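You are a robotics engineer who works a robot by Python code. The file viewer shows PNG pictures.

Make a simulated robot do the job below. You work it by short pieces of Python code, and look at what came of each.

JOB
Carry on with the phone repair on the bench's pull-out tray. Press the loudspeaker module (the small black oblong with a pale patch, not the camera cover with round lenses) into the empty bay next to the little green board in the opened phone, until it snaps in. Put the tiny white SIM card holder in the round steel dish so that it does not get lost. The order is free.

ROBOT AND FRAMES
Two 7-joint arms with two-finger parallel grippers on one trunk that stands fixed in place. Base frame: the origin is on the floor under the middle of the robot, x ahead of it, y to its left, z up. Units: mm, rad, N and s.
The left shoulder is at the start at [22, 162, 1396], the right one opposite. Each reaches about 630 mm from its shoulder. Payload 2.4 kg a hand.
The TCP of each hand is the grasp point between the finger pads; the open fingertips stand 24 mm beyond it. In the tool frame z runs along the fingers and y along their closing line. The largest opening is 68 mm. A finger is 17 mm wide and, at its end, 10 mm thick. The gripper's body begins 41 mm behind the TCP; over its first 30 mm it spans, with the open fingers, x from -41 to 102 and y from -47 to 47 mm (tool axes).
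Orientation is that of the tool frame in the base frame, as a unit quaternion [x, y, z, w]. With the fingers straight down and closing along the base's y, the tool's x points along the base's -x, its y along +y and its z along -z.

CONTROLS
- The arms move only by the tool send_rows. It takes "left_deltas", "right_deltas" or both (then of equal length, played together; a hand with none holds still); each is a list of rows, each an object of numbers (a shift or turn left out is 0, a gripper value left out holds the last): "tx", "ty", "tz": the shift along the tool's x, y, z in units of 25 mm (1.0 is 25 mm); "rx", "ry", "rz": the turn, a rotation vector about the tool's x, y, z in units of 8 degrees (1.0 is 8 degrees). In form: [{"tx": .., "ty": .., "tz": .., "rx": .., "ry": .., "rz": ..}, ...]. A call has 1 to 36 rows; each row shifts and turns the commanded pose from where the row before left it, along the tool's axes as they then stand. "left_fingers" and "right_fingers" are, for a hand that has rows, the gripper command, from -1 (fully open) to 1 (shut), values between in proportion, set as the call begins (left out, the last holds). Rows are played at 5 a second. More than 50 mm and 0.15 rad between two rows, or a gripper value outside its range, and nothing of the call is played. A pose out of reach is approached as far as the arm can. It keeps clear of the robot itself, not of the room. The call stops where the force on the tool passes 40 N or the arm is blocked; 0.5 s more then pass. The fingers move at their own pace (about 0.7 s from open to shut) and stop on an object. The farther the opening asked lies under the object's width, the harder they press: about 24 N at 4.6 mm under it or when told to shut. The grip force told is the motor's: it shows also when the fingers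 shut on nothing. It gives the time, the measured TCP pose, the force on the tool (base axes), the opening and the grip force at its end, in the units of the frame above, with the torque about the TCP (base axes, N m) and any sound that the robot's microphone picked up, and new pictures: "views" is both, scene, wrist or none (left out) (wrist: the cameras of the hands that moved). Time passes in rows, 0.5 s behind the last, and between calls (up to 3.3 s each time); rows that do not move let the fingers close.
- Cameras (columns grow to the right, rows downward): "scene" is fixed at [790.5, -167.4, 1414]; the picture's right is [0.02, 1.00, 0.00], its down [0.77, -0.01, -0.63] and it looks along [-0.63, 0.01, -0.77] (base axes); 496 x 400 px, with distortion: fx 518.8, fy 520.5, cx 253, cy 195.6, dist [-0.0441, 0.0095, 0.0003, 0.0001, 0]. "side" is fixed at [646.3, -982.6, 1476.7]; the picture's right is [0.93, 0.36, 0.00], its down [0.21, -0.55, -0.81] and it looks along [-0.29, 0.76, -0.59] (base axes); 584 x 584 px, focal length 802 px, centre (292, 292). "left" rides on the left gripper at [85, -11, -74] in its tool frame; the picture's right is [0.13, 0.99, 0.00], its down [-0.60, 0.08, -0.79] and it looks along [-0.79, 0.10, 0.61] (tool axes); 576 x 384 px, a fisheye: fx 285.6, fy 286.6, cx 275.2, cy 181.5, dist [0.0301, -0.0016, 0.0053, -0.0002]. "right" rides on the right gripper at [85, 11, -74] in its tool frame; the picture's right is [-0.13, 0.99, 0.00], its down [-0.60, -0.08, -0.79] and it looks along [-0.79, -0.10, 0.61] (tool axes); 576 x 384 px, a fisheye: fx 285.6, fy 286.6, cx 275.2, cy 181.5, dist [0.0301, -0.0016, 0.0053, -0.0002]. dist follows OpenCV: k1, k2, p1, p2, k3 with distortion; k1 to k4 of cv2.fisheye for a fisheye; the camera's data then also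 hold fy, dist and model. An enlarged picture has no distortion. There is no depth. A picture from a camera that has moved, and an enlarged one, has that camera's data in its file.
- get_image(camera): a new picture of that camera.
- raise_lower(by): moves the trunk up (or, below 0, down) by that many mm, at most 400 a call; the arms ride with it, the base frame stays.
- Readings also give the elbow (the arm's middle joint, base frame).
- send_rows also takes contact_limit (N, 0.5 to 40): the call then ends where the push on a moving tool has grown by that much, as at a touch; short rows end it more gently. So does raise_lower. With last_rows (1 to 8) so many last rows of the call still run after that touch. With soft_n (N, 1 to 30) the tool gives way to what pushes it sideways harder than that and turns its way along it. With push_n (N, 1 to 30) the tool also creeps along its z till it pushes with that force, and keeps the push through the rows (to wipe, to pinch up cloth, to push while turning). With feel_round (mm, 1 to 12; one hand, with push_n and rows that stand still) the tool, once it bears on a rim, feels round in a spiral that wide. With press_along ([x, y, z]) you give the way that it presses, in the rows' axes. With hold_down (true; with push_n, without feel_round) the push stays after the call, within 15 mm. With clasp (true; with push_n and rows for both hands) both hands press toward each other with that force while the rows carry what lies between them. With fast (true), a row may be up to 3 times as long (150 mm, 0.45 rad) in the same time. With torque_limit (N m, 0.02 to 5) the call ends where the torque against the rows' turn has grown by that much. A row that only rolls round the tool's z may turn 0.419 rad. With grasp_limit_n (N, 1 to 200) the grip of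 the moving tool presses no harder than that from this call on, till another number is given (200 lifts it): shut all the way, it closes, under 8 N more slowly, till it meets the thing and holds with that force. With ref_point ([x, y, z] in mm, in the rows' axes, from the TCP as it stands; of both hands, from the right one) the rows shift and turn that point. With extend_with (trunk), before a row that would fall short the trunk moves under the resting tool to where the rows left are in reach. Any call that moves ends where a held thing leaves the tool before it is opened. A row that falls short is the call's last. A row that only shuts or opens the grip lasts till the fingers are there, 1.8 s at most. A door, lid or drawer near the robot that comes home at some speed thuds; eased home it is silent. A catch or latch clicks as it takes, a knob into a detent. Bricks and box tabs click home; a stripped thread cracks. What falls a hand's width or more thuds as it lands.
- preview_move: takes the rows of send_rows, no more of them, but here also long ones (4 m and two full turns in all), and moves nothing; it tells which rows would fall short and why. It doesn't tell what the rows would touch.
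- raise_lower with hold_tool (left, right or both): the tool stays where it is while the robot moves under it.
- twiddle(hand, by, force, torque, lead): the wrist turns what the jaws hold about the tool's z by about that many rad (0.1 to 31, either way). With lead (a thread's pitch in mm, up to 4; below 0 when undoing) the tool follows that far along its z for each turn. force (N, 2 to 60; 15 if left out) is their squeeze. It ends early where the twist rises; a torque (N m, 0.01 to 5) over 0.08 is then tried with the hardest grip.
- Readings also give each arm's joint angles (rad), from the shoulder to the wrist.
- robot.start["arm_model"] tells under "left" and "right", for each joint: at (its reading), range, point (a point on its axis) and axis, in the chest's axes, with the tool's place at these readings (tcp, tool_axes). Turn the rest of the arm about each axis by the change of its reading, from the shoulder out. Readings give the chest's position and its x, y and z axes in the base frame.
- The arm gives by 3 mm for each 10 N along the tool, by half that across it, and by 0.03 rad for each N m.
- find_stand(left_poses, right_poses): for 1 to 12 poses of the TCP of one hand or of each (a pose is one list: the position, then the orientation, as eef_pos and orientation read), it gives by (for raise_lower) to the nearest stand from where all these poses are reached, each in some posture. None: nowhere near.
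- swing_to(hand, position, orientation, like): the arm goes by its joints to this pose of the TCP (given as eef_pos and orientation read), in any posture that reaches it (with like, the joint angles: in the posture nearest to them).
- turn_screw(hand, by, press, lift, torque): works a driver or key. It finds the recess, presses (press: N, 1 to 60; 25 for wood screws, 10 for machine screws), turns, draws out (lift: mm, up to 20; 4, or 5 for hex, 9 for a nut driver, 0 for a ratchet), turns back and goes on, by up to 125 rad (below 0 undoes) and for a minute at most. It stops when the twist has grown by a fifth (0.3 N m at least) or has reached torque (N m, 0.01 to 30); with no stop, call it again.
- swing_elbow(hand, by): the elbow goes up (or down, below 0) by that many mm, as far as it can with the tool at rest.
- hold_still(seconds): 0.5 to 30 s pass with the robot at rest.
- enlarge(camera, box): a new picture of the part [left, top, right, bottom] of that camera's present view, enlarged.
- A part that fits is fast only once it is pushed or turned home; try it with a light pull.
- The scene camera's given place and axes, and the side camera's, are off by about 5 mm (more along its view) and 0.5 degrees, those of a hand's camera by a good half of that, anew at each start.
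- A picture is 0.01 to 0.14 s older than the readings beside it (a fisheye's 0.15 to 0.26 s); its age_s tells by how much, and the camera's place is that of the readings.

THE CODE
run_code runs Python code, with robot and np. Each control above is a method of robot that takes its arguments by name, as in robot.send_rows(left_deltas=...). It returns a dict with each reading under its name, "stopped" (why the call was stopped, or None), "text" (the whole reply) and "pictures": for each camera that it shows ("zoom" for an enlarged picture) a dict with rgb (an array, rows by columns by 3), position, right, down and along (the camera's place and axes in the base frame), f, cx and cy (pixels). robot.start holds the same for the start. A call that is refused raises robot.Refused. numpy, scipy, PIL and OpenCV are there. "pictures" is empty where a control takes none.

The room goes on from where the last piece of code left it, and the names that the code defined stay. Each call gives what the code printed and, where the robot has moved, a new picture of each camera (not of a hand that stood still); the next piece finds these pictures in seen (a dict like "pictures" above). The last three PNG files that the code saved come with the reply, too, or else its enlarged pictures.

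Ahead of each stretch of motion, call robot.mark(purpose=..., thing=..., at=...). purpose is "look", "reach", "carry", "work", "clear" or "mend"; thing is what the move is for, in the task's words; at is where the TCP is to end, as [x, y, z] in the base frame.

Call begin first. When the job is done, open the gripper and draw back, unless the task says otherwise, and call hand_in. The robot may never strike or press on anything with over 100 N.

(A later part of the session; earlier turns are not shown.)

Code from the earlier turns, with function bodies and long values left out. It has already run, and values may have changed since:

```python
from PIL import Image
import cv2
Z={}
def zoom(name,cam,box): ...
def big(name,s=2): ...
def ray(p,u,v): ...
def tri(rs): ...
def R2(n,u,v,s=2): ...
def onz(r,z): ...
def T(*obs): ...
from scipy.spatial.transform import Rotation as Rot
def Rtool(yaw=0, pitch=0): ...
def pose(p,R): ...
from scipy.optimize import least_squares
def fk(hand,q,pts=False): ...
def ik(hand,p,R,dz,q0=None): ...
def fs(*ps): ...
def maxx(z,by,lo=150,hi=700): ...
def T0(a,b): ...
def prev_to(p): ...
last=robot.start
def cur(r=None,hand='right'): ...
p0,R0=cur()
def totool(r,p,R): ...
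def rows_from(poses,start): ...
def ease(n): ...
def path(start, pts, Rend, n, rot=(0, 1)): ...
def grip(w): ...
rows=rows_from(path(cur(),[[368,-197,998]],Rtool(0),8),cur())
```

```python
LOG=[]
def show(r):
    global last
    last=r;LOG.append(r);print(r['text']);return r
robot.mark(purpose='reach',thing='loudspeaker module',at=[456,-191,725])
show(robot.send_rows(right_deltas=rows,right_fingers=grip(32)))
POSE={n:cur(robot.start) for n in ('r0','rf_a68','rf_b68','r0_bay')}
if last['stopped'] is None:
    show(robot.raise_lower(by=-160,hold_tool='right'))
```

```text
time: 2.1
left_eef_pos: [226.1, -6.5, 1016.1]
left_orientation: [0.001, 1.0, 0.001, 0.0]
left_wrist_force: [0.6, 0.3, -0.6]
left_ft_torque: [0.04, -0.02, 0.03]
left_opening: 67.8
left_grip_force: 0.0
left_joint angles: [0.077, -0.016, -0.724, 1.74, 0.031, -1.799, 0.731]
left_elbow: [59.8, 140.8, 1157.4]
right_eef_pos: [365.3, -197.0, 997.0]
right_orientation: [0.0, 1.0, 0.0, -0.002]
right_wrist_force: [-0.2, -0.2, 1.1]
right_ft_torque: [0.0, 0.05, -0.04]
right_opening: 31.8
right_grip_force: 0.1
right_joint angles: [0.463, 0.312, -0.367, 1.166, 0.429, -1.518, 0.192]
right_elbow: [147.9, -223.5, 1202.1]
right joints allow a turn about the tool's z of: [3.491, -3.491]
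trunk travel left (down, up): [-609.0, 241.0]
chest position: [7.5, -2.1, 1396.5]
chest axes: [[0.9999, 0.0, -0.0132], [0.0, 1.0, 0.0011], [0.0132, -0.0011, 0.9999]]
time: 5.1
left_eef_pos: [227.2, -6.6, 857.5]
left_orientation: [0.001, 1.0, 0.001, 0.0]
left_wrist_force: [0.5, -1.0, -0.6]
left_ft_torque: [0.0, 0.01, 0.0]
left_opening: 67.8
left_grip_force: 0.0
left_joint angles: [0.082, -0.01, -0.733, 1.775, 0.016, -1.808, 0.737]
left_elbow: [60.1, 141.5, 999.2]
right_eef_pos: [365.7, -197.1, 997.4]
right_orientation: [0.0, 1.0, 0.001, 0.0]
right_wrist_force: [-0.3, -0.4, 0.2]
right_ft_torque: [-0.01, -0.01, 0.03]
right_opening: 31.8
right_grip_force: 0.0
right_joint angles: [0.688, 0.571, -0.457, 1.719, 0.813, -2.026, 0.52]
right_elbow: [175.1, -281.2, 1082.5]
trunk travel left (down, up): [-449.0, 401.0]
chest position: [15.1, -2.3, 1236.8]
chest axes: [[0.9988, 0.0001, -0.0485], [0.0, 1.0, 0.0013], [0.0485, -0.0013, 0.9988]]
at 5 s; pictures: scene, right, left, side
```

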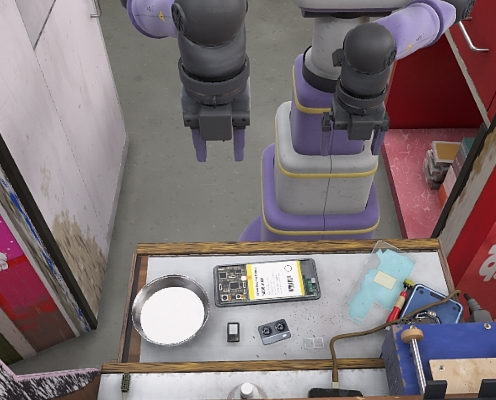

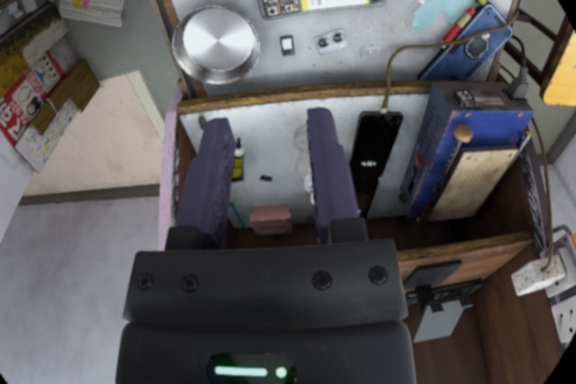

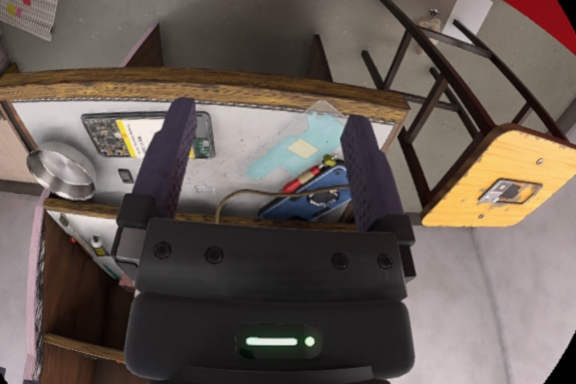

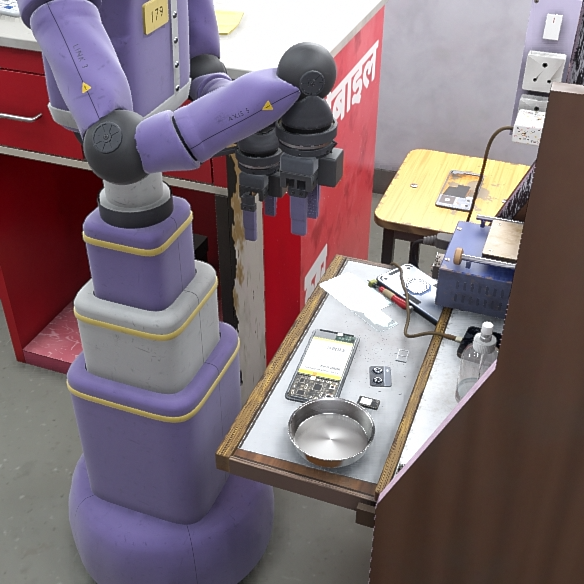

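```python
def hz(name,box,s=2):
    p=zoom(name,'right',box);POSE[name]=cur();big(name,s);return p
zoom('f1_sc','scene',[185,120,255,175]);big('f1_sc');POSE['f1_sc']=cur()
zoom('f1_sd','side',[275,185,335,245]);big('f1_sd');POSE['f1_sd']=cur()
hz('r1',[270,0,400,90])
r=robot.raise_lower(by=-205);show(r)
```

```text
f1_sc (394, 496, 3) 3668.3 481.6 536.4
f1_sd (584, 584, 3) 7808.7 165.5 1041.5
r1 (576, 576, 3) 1034.7 21.5 859.7
time: 8.2
left_eef_pos: [226.5, -5.0, 651.7]
left_orientation: [0.001, 1.0, 0.001, 0.0]
left_wrist_force: [-0.7, -0.1, 0.1]
left_ft_torque: [0.0, 0.01, -0.01]
left_opening: 67.8
left_grip_force: 0.1
left_joint angles: [0.094, 0.002, -0.757, 1.874, -0.042, -1.829, 0.745]
left_elbow: [63.8, 145.7, 785.7]
right_eef_pos: [365.5, -196.8, 793.4]
right_orientation: [0.0, 1.0, 0.001, 0.0]
right_wrist_force: [-0.4, -1.1, -0.1]
right_ft_torque: [0.03, 0.0, 0.03]
right_opening: 31.8
right_grip_force: 0.0
right_joint angles: [0.74, 0.67, -0.485, 1.876, 0.916, -2.019, 0.635]
right_elbow: [186.7, -301.3, 880.5]
trunk travel left (down, up): [-244.0, 606.0]
chest position: [42.0, -1.8, 1031.1]
chest axes: [[0.9879, 0.0002, -0.1554], [0.0, 1.0, 0.0014], [0.1554, -0.0014, 0.9879]]
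at 8 s; pictures: scene, right, left, side, f1_sc.png, f1_sd.png, r1.png
```

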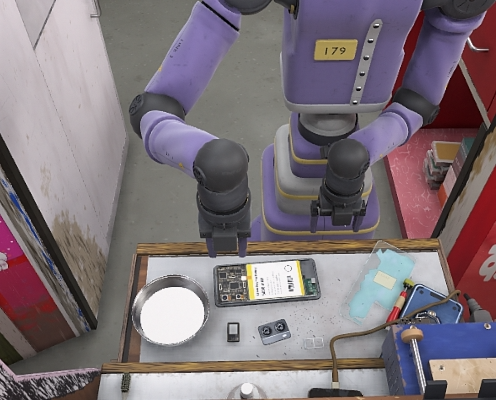

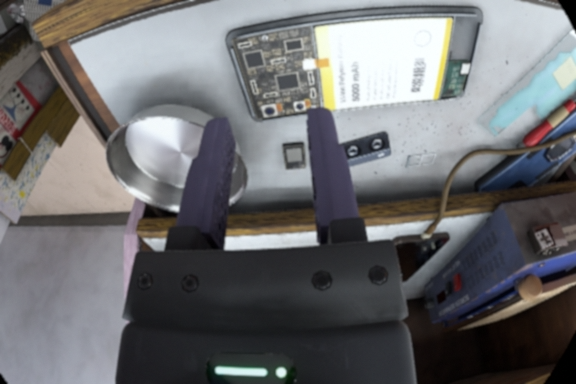

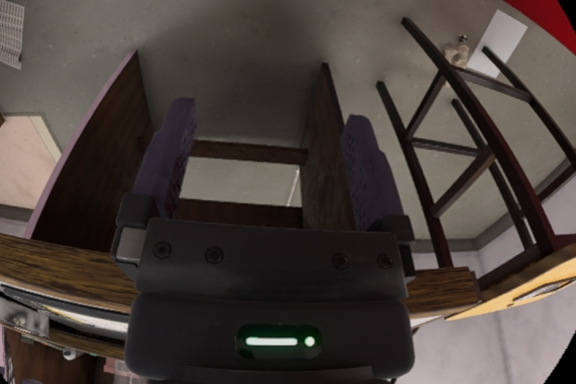

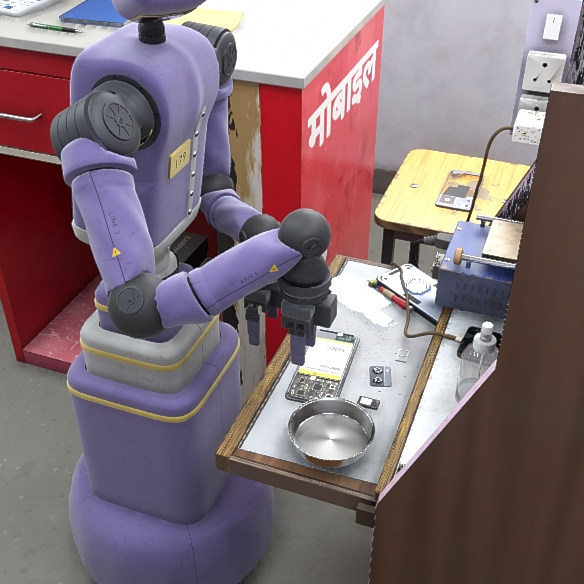

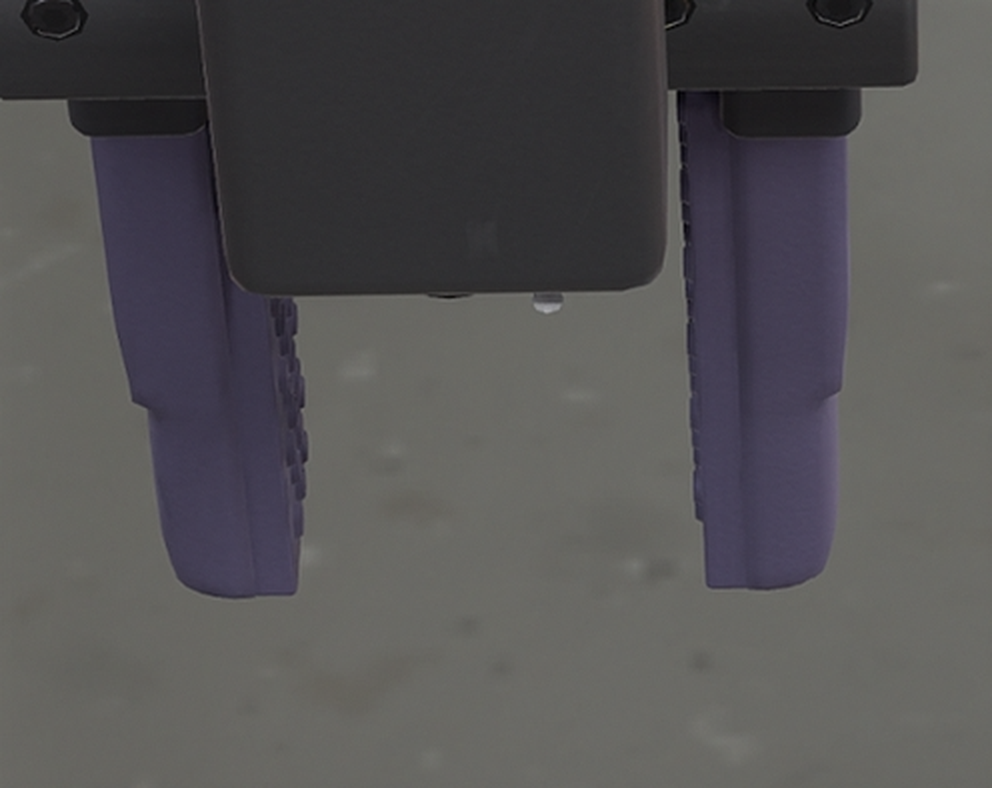

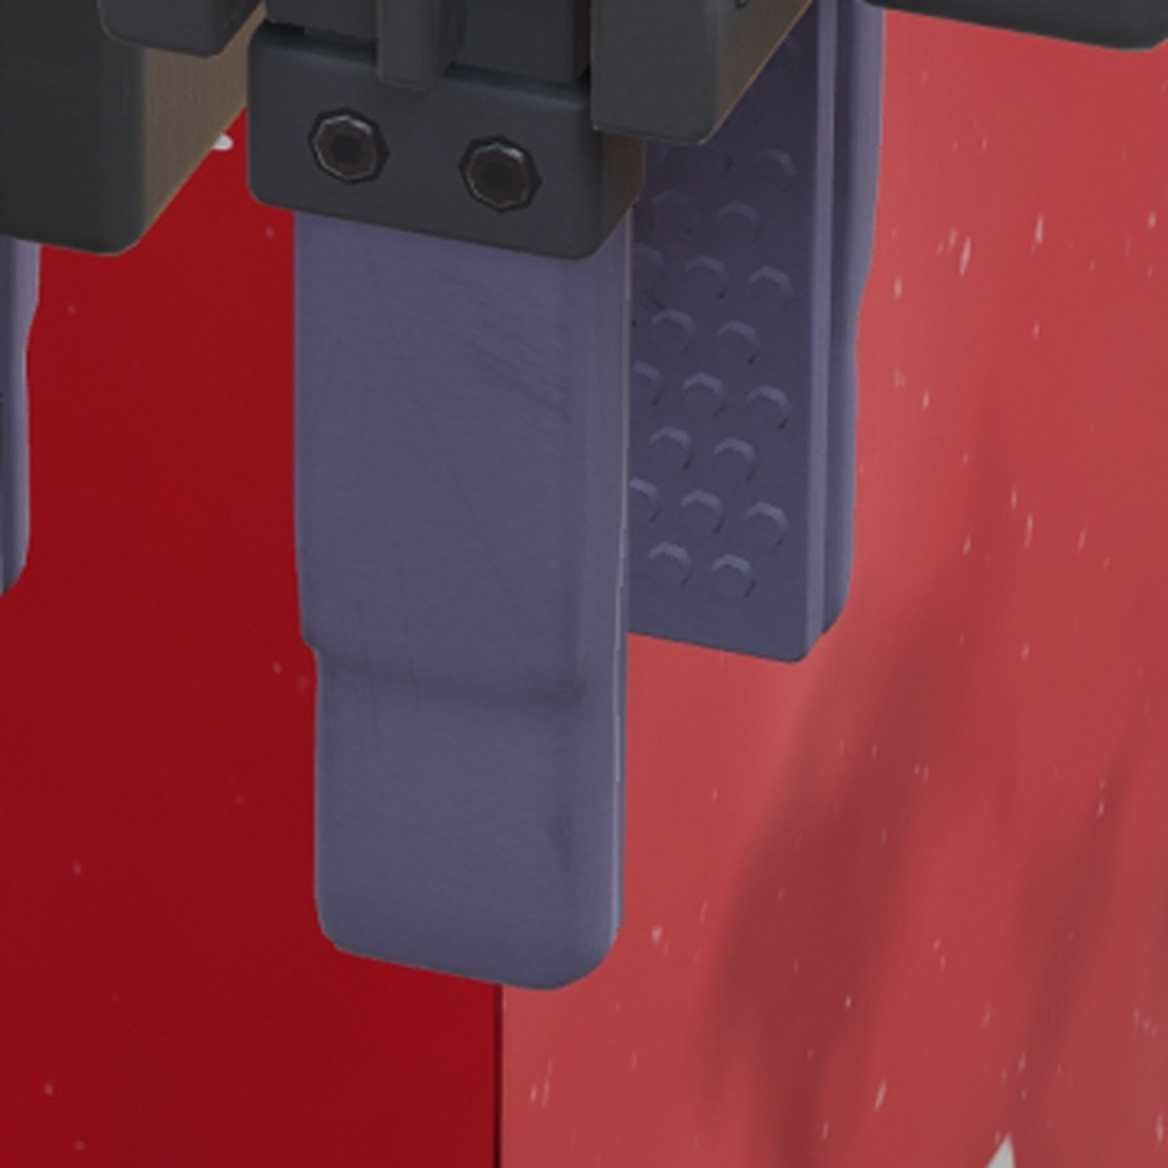

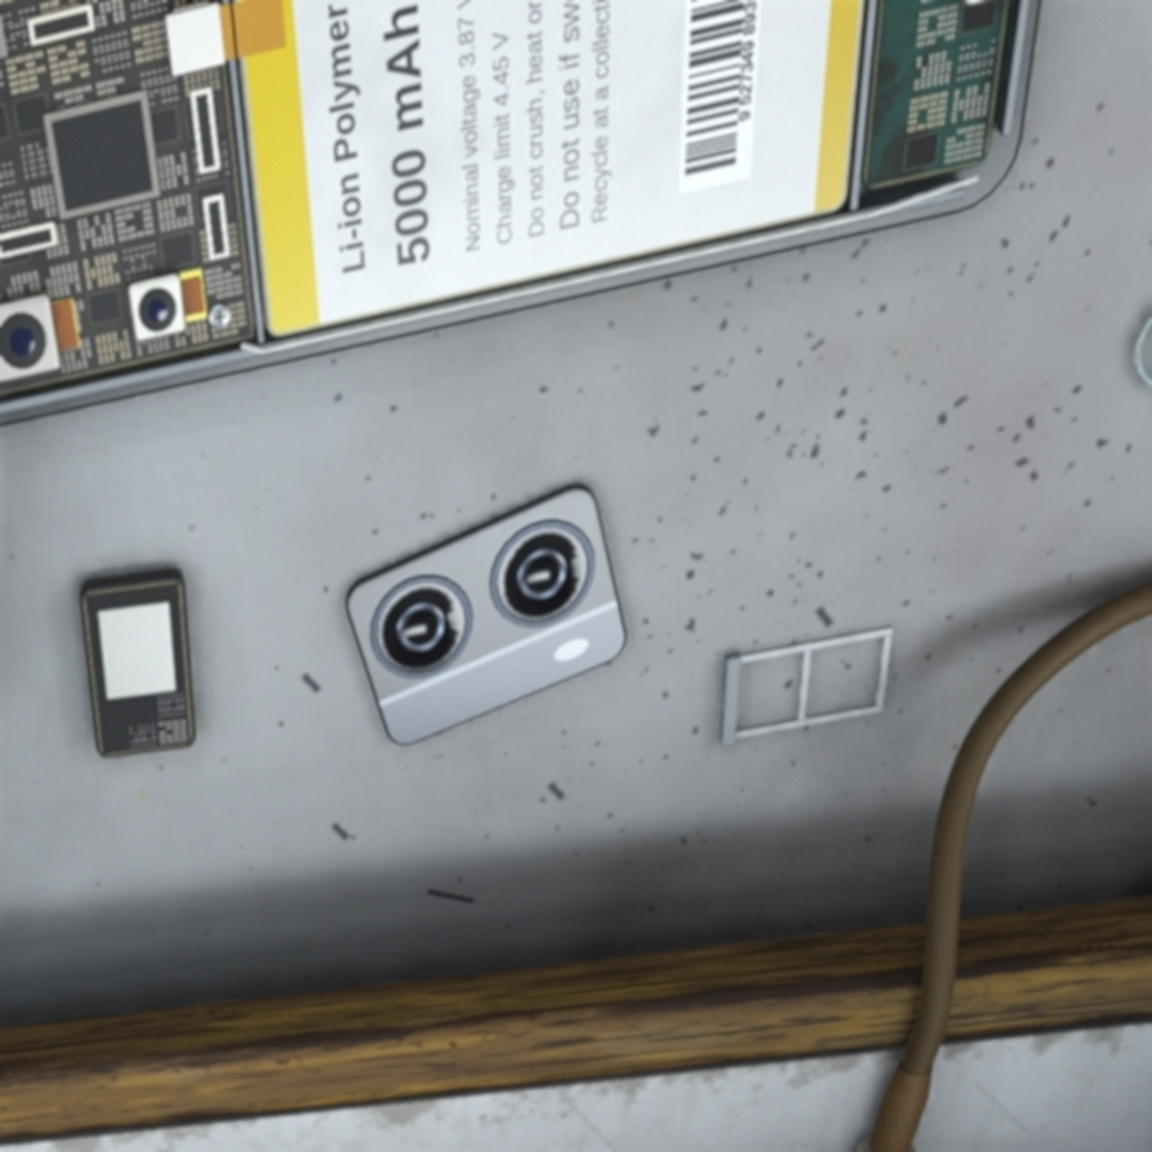

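```python
hz('r2_bay',[410,2,500,102]);hz('r2_spk',[270,130,318,178]);hz('r2_sim',[398,136,446,184])
```

```text
r2_bay (576, 576, 3) 907.9 -472.3 843.5
r2_spk (576, 576, 3) 2148.7 143.8 497.1
r2_sim (576, 576, 3) 2148.7 -930.4 470.7
at 8 s; pictures: r2_bay.png, r2_spk.png, r2_sim.png
```

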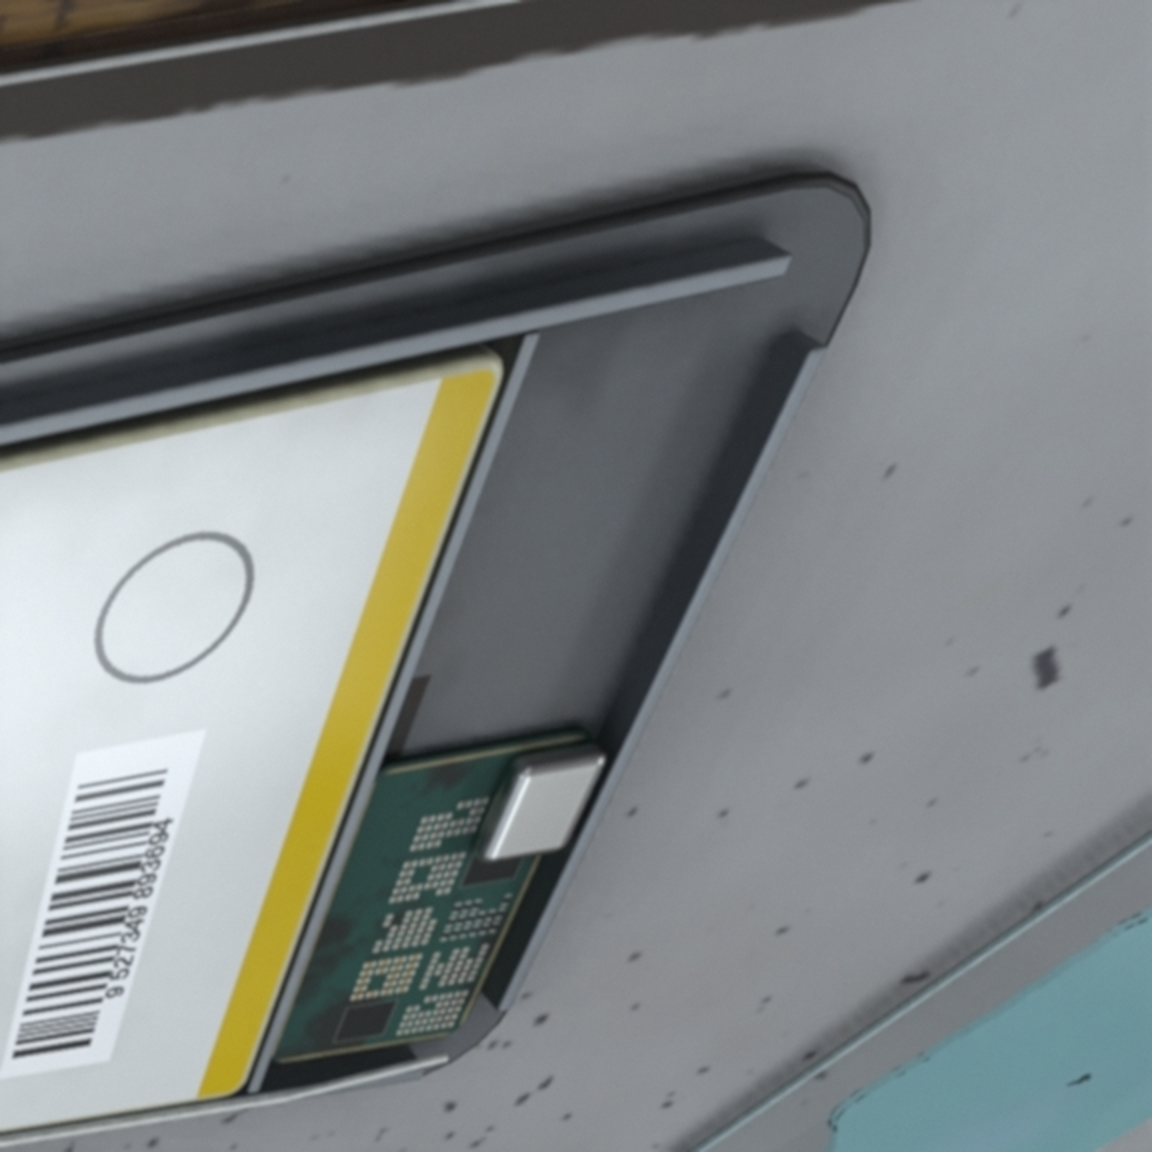

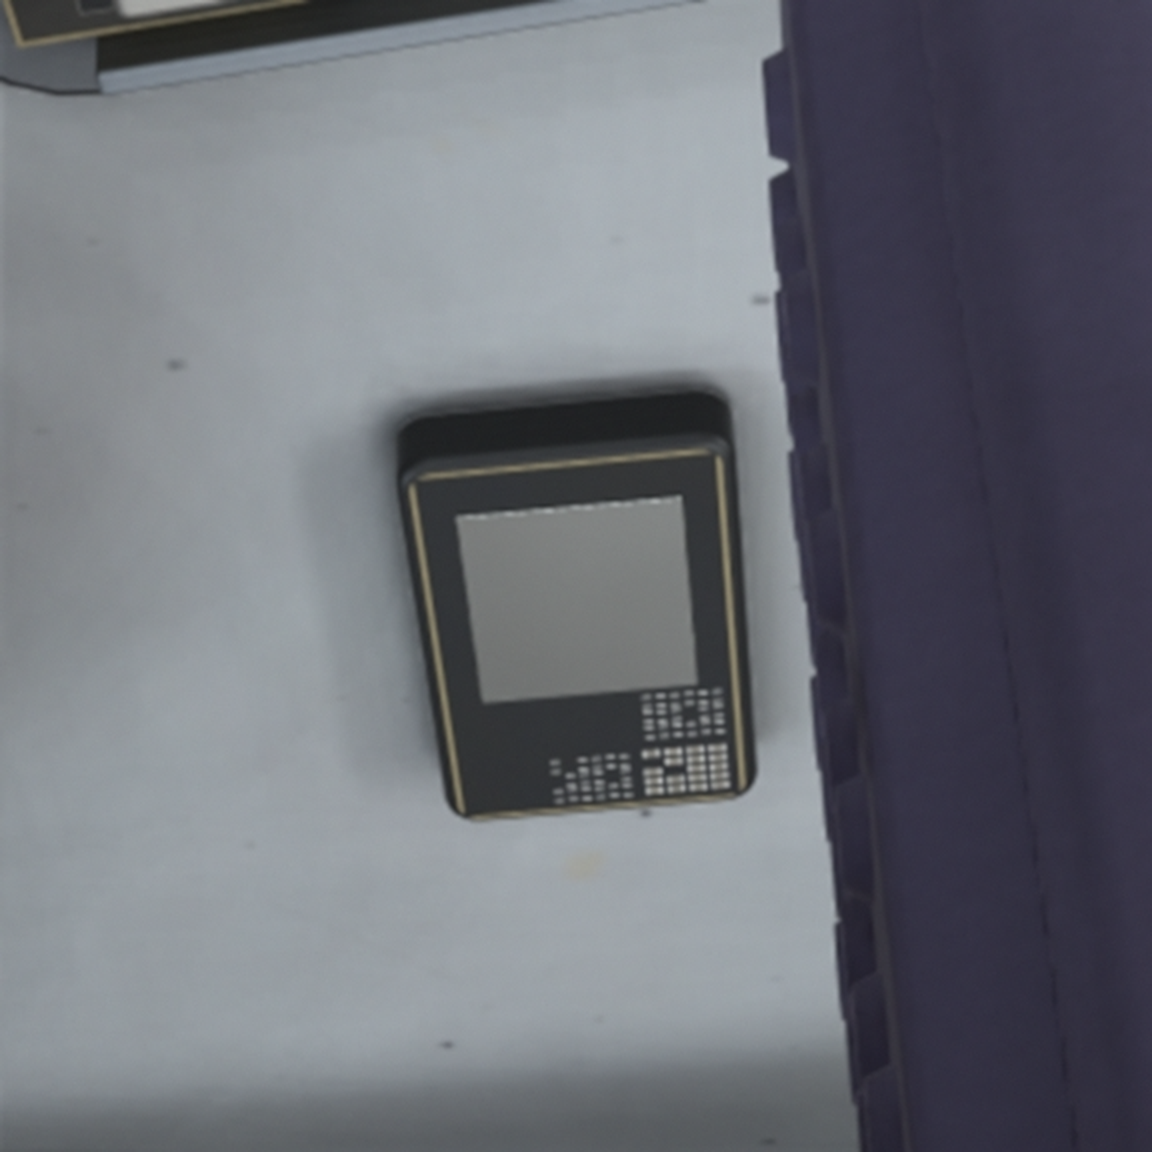

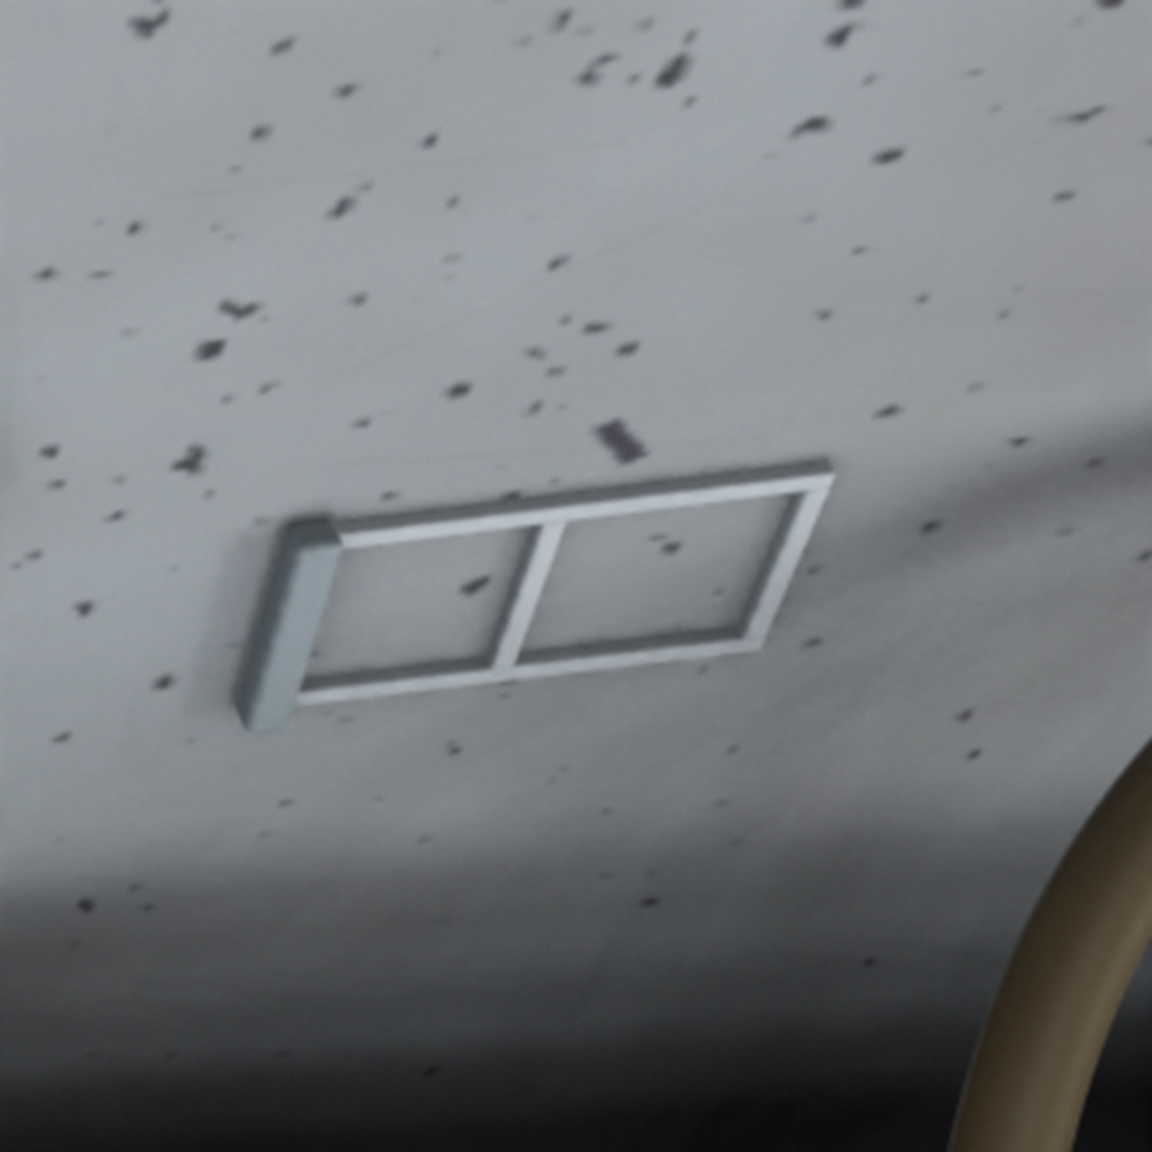

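```python
zoom('f2_sc','scene',[198,225,258,273]);big('f2_sc');POSE['f2_sc']=cur()
zoom('f2_sd','side',[278,322,328,372]);big('f2_sd');POSE['f2_sd']=cur()
hz('rf32',[205,85,335,175])
```

```text
f2_sc (394, 496, 3) 4268.3 454.1 -241.3
f2_sd (584, 584, 3) 9370.4 163.5 -350.4
rf32 (576, 576, 3) 1201.6 311.7 515.1
at 8 s; pictures: f2_sc.png, f2_sd.png, rf32.png
```

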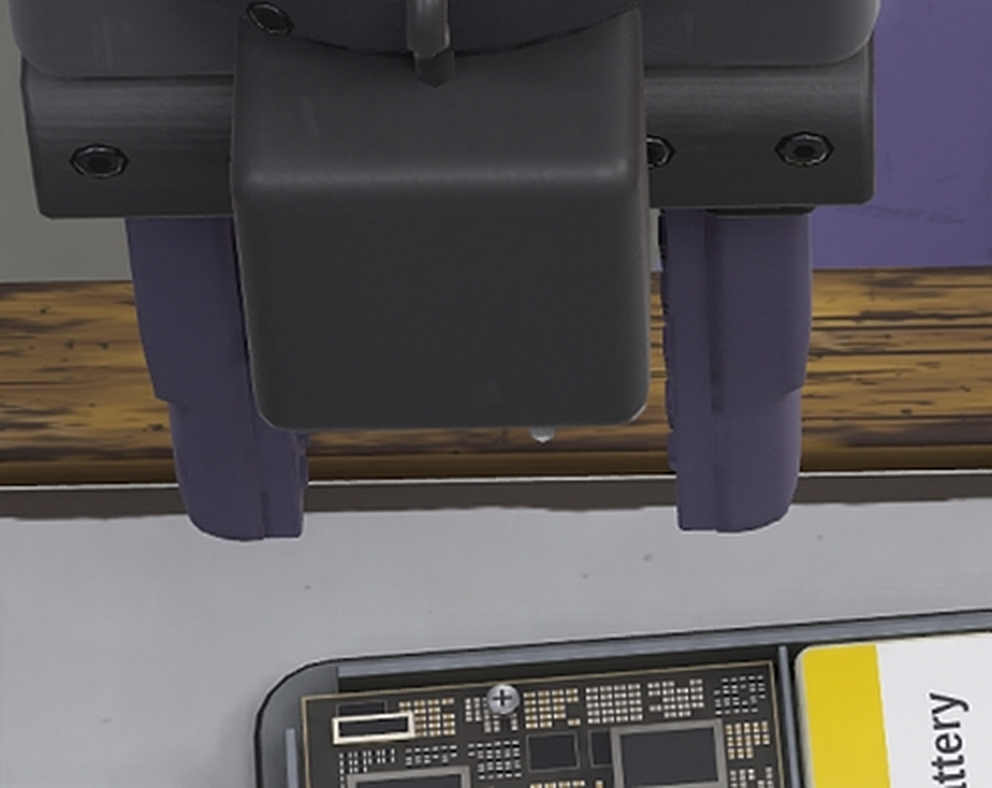

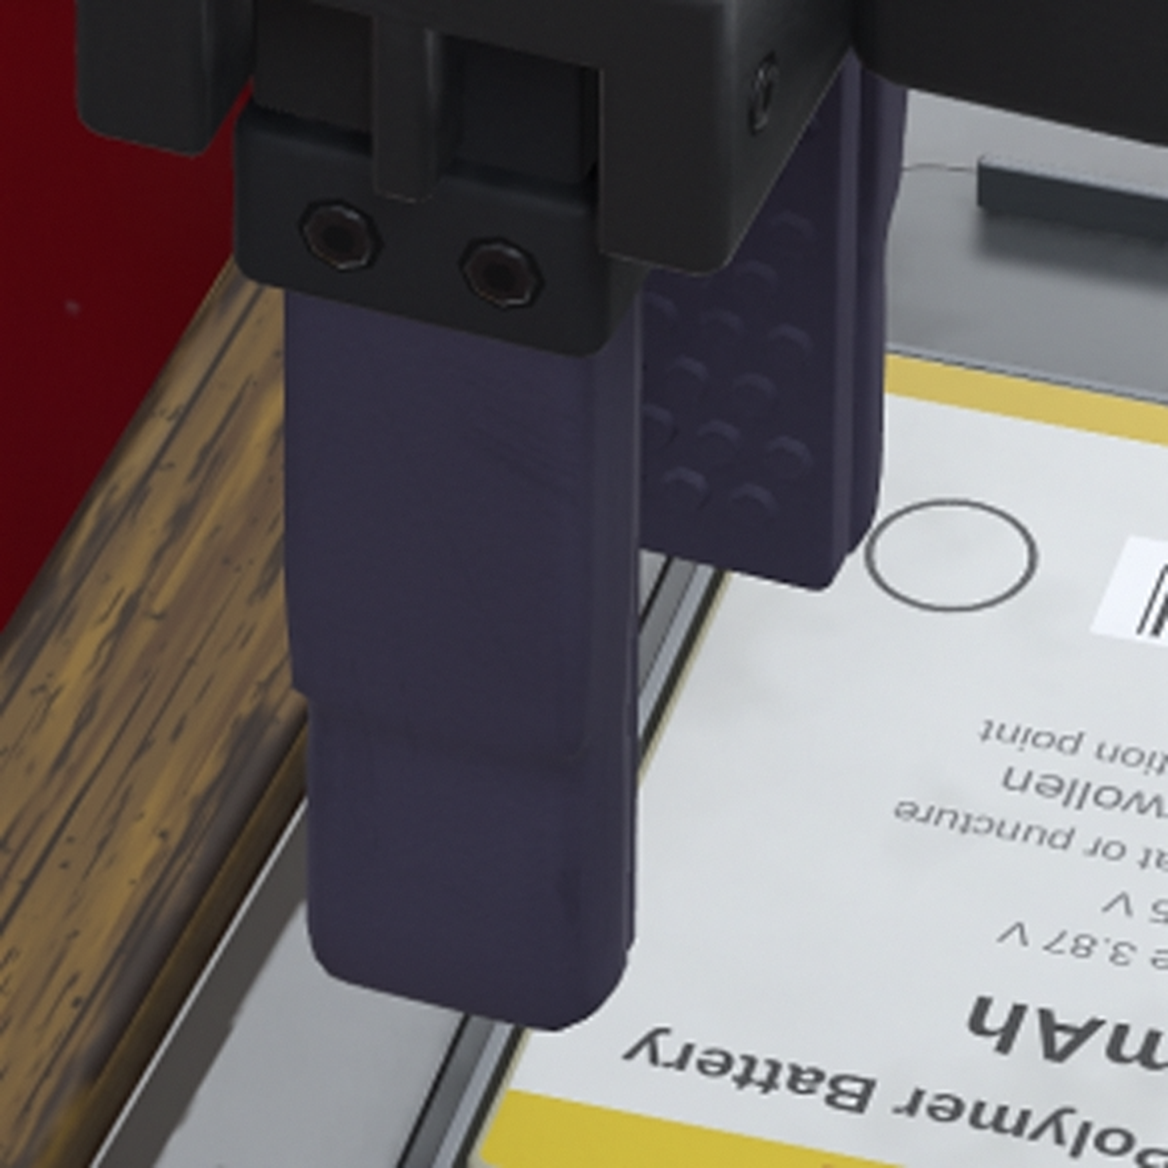

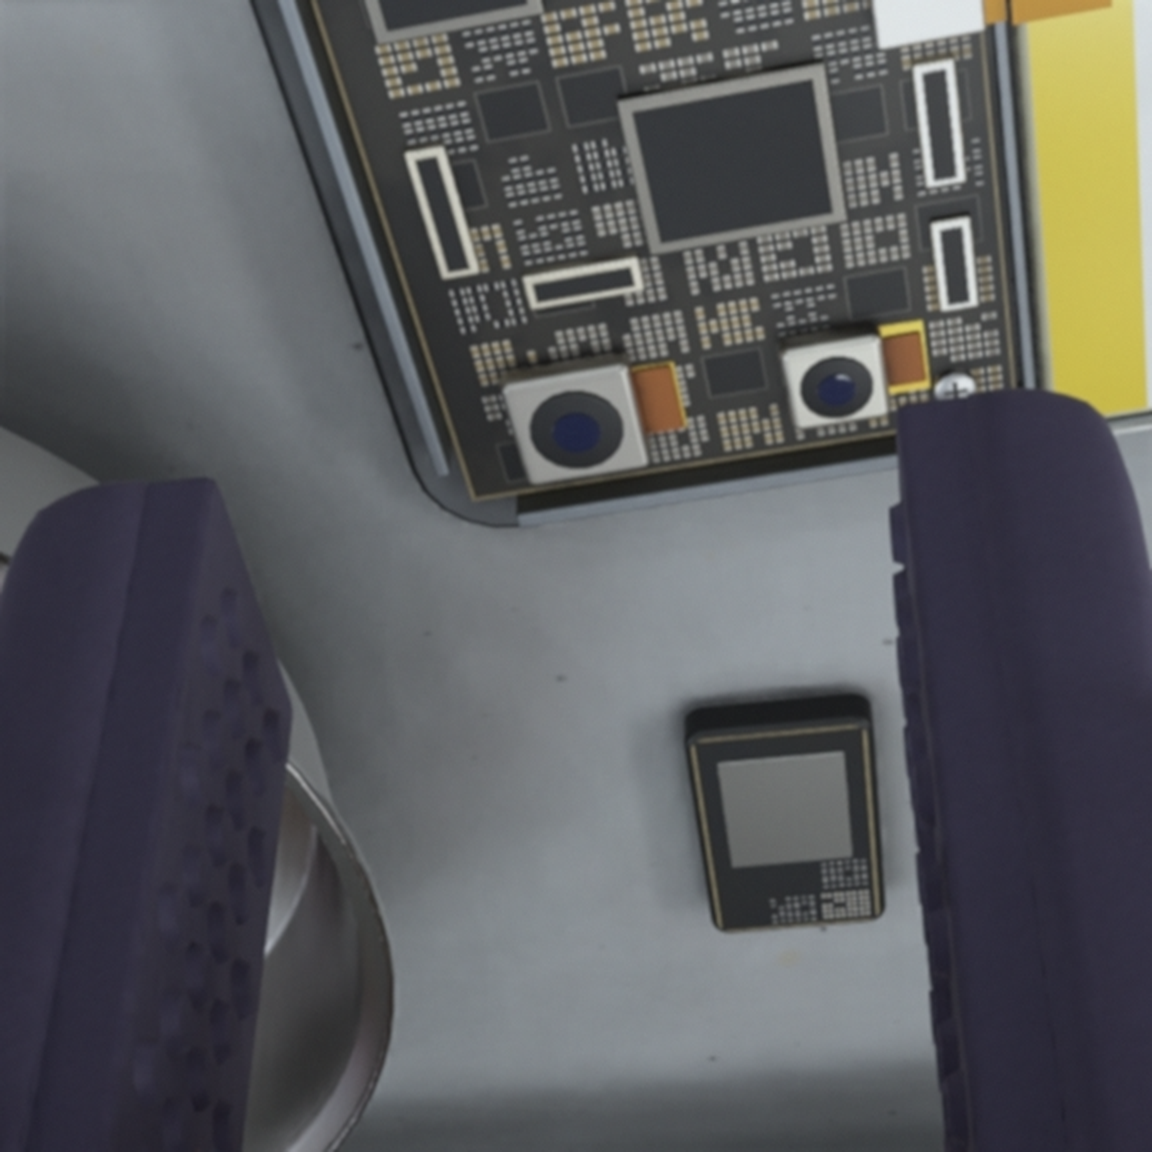

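```python
# view -> (camera, station)
VIEW={}
for n in ('sc_bay','sc_spk','sc_sim','sc_w','sc_dish','fing_sc'): VIEW[n]=('scene',0)
for n in ('sd_bay','sd_spk','sd_sim','sd_w','sd_dish','fing_sd'): VIEW[n]=('side',0)
for n in ('r0','rf_a68','rf_b68','r0_bay'): VIEW[n]=('right',0)
for n in ('l0','l1'): VIEW[n]=('left',0)
VIEW.update(r1=('right',1),f1_sc=('scene',1),f1_sd=('side',1),f2_sc=('scene',2),f2_sd=('side',2))
for n in ('r2_bay','r2_spk','r2_sim','rf32'): VIEW[n]=('right',2)
ST={0:(*cur(robot.start),68.2),1:(*POSE['r1'],31.8),2:(*POSE['rf32'],31.8)}
OBS={
'patch_a':[('sc_spk',378,207),('sd_spk',341,572),('r2_spk',457,516),('r1',98,611)],
'patch_b':[('sc_spk',578,204),('sd_spk',414,409),('r2_spk',682,497),('r1',170,601)],
'patch_c':[('sc_spk',578,437),('sd_spk',714,487),('r2_spk',697,683),('r1',176,690)],
'patch_d':[('sc_spk',376,440),('sd_spk',645,652),('r2_spk',483,703),('r1',107,700)],
'sim_a':[('sc_sim',699,282),('sd_sim',508,407),('r2_sim',835,473),('r1',893,629)],
'sim_b':[('sc_sim',741,516),('sd_sim',790,460),('r2_sim',761,648),('r1',885,709)],
't1':[('sc_sim',441,425),('sd_sim',583,649),('r2_sim',475,586),('r1',789,684)],
't2':[('sc_sim',497,246),('sd_sim',394,547),('r2_sim',621,442),('r1',824,616),('l0',969,899),('l1',389,407)],
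't3':[('sc_spk',880,470),('sd_spk',823,311)],
't4':[('sc_spk',889,630),('sd_spk',1025,356),('r1',281,723),('r0',406,879)],
't5':[('sc_spk',517,722),('sd_spk',1009,683),('r2_spk',645,813)],
't6':[('sc_spk',659,86),('sd_spk',245,359),('r2_spk',760,300),('r1',192,527)],
't7':[('sc_spk',157,105),('r2_spk',176,365)],
't8':[('sc_sim',87,96),('sd_sim',80,786),('r2_sim',210,349),('r1',691,574)],
't9':[('sc_sim',325,167),('sd_sim',244,640),('r2_sim',458,390),('r1',770,593)],
't10':[('sc_sim',190,531),('sd_sim',630,863),('r2_sim',163,682)],
't11':[('sc_bay',715,257),('sd_bay',438,300),('r2_bay',890,471),('r0_bay',877,541)],
't12':[('sc_bay',879,478),('sd_bay',774,274),('r2_bay',867,758),('r0_bay',955,739)],
't13':[('sc_bay',954,373),('sd_bay',675,184),('r2_bay',1064,610),('r0_bay',1072,634)],
't14':[('sd_bay',738,184),('r2_bay',1046,667),('r0_bay',1077,674),('l1',594,97)],
't15':[('sc_bay',742,710),('r2_bay',541,1019),('r0_bay',748,946),('r1',1050,162)],
'circle':[('sc_bay',128,224),('sd_bay',209,648),('r2_bay',175,608),('r0_bay',291,651),('l0',787,458),('f2_sd',951,555)],
'ew_top0':[('sc_bay',538,116),('sd_bay',231,320),('r2_bay',813,350),('r0_bay',742,489)],
'ew_bot0':[('sd_bay',231,355),('r2_bay',793,331)],
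'ew_top1':[('sc_bay',634,614),('sd_bay',896,442),('r2_bay',498,1010)],
'sw_top_in':[('sc_bay',483,72),('sd_bay',152,344),('r2_bay',784,273),('r0_bay',701,445)],
'sw_top_out':[('sc_bay',482,61),('r2_bay',792,254),('r0_bay',702,434)],
'rib_a':[('sc_bay',328,87),('r2_bay',540,335),('r0_bay',528,481)],
'rib_b':[('sc_bay',429,681),('r2_bay',258,1091),('sd_bay',899,607)],
'flex':[('sc_bay',405,338),('r2_bay',430,675),('r0_bay',537,686)],
'usb':[('sc_bay',551,420),('sd_bay',628,423),('r2_bay',547,808),('r0_bay',656,791)],
'bar1':[('sc_bay',198,316),('sd_bay',359,631),('r2_bay',207,729),('r0_bay',341,735)],
'dish':[('sc_dish',498,437),('sd_dish',568,679)],
}
# finger corners: (view,u,v,sx,sy)
FO=[('rf_a68',664,337,1,-1),('rf_a68',850,720,-1,-1),('rf_b68',316,320,1,1),('rf_b68',271,735,-1,1),
('fing_sc',279,651,-1,-1),('fing_sc',763,644,-1,1),('fing_sd',706,863,1,1),('fing_sd',781,876,-1,1),
('f1_sc',297,595,-1,-1),('f1_sc',706,588,-1,1),('f1_sd',803,663,-1,1),
('f2_sc',302,537,-1,-1),('f2_sc',679,530,-1,1),('f2_sd',828,592,-1,1),
('rf32',215,477,1,-1),('rf32',294,712,-1,-1),('rf32',895,406,1,1)]
CAMS=['scene','side','right','left']
def camof(n,cp,sp):
    z=Z[n];c,s=VIEW[n];A=np.c_[z['right'],z['down'],z['along']];U,_,Vt=np.linalg.svd(A);A=U@Vt
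    e=cp[c];o=np.array(z['position'],float)+A@e[:3];A=A@Rot.from_rotvec(e[3:]).as_matrix()
    if c=='right' and s in sp:
        d=sp[s];Q=Rot.from_rotvec(d[3:]).as_matrix();o=ST[s][0]+d[:3]+Q@(o-ST[s][0]);A=Q@A
    return o,A,z
def proj(cam,X):
    o,A,z=cam;q=(np.array(X)-o)@A;return np.stack([2*(z['f']*q[...,0]/q[...,2]+z['cx']),2*(z['f']*q[...,1]/q[...,2]+z['cy'])],-1)
EXTRA=[]
def solve(verbose=True):
    global CP,SP,PT,G
    names=list(OBS);sts=list(ST)
    X0=np.array([tri([R2(*o) for o in OBS[k]])[0] for k in names])
    x0=np.r_[np.zeros(24+6*len(sts)),8.2,1.2,700,X0.ravel()]
    def un(x):
        cp={c:x[6*i:6*i+6] for i,c in enumerate(CAMS)};sp={s:x[24+6*i:30+6*i] for i,s in enumerate(sts)}
        k=24+6*len(sts);return cp,sp,x[k:k+3],dict(zip(names,x[k+3:].reshape(-1,3)))
    def f(x,lab=None):
        cp,sp,g,pt=un(x);cs={n:camof(n,cp,sp) for n in VIEW};r=[]
        for k in names:
            for n,u,v in OBS[k]:
                e=proj(cs[n],pt[k])-[u,v];r+=list(e/1.5)
                if lab is not None: lab.append((k,n,e))
            if k[0]=='t' and k[1].isdigit(): r.append((pt[k][2]-g[2])/0.05)
        for n,u,v,sx,sy in FO:
            s=VIEW[n][1];p,R,w=ST[s];d=sp[s]
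            X=p+d[:3]+Rot.from_rotvec(d[3:]).as_matrix()@R@[sx*g[0],sy*(w/2+g[1]),24]
            e=proj(cs[n],X)-[u,v];r+=list(e/3)
            if lab is not None: lab.append(('finger',n,e))
        for c in CAMS:
            k=1 if c in('scene','side') else .6
            r+=list(cp[c]/(k*np.array([4,4,7,.007,.007,.007])))
        for s in sts: r+=list(sp[s]/[.4,.4,.4,.0015,.0015,.0015])
        return np.array(r)
    sol=least_squares(f,x0,loss='soft_l1',x_scale='jac');lab=[];f(sol.x,lab);CP,SP,G,PT=un(sol.x)
    if verbose:
        for c in CAMS: print(c,CP[c][:3],np.degrees(CP[c][3:]))
        for s in sts: print(s,SP[s][:3],SP[s][3:]*1000)
        print('G',G,'rms',np.sqrt(np.mean([e@e for _,_,e in lab])))
        print([(a,b,e.round(1)) for a,b,e in lab if np.linalg.norm(e)>4])
        for k in names:
            if not(k[0]=='t' and k[1].isdigit()): print(k,PT[k])
solve()
def RC(n,u,v):
    o,A,z=camof(n,CP,SP);d=A@[(u/2-z['cx'])/z['f'],(v/2-z['cy'])/z['f'],1];return o,d/np.linalg.norm(d)
```

```text
scene [ 0.82 -1.1   5.86] [0.25 0.02 0.16]
side [-1.68  1.78  0.96] [0.12 0.13 0.06]
right [ 1.7  -2.    3.95] [-0.08  0.03  0.01]
left [ 0.72  2.83 -0.23] [-0.31 -0.02  0.02]
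0 [-0.13  0.23  0.41] [ 0.5  -0.81  0.25]
1 [ 0.13 -0.2  -0.27] [-2.1   0.58 -0.37]
2 [ 0.01 -0.04 -0.09] [ 0.34 -0.05  1.98]
G [  8.01   0.74 700.82] rms 1.9673536931925013
[('finger', 'rf_b68', array([-0.1,  6.3])), ('finger', 'rf32', array([10.8, -1.6])), ('finger', 'rf32', array([ 8.4, -5.2])), ('finger', 'rf32', array([10.8, -2. ]))]
patch_a [ 447.74 -196.27  704.94]
patch_b [ 447.78 -184.38  704.97]
patch_c [ 462.58 -184.4   704.92]
patch_d [ 462.63 -196.3   704.97]
sim_a [469.33 -61.37 701.86]
sim_b [483.83 -60.34 701.83]
circle [ 356.18 -104.39  708.22]
ew_top0 [344.33 -64.71 707.43]
ew_bot0 [344.26 -64.1  703.7 ]
ew_top1 [397.8  -60.88 707.44]
sw_top_in [339.29 -69.34 707.14]
sw_top_out [338.15 -69.47 707.2 ]
rib_a [340.91 -84.51 707.36]
rib_b [404.09 -80.08 707.43]
flex [366.45 -79.01 703.83]
usb [377.56 -66.52 707.68]
bar1 [366.32 -98.49 708.31]
dish [ 433.83 -279.98  709.65]
at 8 s; pictures: none, as the robot has not moved
```

```python
for n in ('rf_a68','r1','rf32'):
    p,R=POSE[n];z=Z[n];print(n,R.T@(z['position']-p),(R.T@z['along']*100),(R.T@z['right']*100))
from PIL import ImageDraw
def ortho(n,c,yaw,z,half=(25,20),s=16):
    a=np.radians(yaw);ex=np.array([np.cos(a),np.sin(a),0]);ey=np.array([-np.sin(a),np.cos(a),0])
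    I,J=np.meshgrid(np.arange(2*half[0]*s),np.arange(2*half[1]*s),indexing='ij')
    X=np.array([c[0],c[1],z])+((I+.5)/s-half[0])[...,None]*ex+((J+.5)/s-half[1])[...,None]*ey
    uv=proj(camof(n,CP,SP),X)/2-.5
    im=Image.fromarray(cv2.remap(Z[n]['rgb'],uv[...,0].astype('f'),uv[...,1].astype('f'),cv2.INTER_CUBIC));d=ImageDraw.Draw(im)
    for i in range(-half[0],half[0]+1):
        for j in range(-half[1],half[1]+1):
            if i%5==0 and j%5==0:
                u,v=(j+half[1])*s,(i+half[0])*s;d.line([u-3,v,u+3,v],fill='red');d.line([u,v-3,u,v+3],fill='red')
    return im
def side_by(ims,name):
    W=sum(i.width for i in ims);o=Image.new('RGB',(W,ims[0].height));x=0
    for i in ims:o.paste(i,(x,0));x+=i.width
    o.save(name)
d=PT['ew_top1']-PT['ew_top0'];d2=PT['rib_b']-PT['rib_a'];print(np.degrees(np.arctan2(d[1],d[0])),np.degrees(np.arctan2(d2[1],d2[0])))
PY=4.05
side_by([ortho('sc_bay',[357,-73.6],PY,707.35),ortho('r2_bay',[357,-73.6],PY,707.35)],'o1.png')
side_by([ortho('sc_bay',[357,-73.6],PY,705),ortho('r2_bay',[357,-73.6],PY,705)],'o2.png')
side_by([ortho('sc_spk',[458.8,-190.3],0,704.8),ortho('r2_spk',[458.8,-190.3],0,704.8)],'o3.png')
```

```text
rf_a68 [ 84.33  12.17 -74.37] [-78.38 -10.52  61.2 ] [-13.14  99.13   0.21]
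r1 [ 84.    11.75 -74.48] [-78.6  -10.32  60.96] [-12.89  99.17   0.18]
rf32 [ 84.    11.35 -73.48] [-78.56 -10.37  61.  ] [-13.    99.15   0.12]
4.093278665168435 4.0044814510528735
at 8 s; pictures: o1.png, o2.png, o3.png
```

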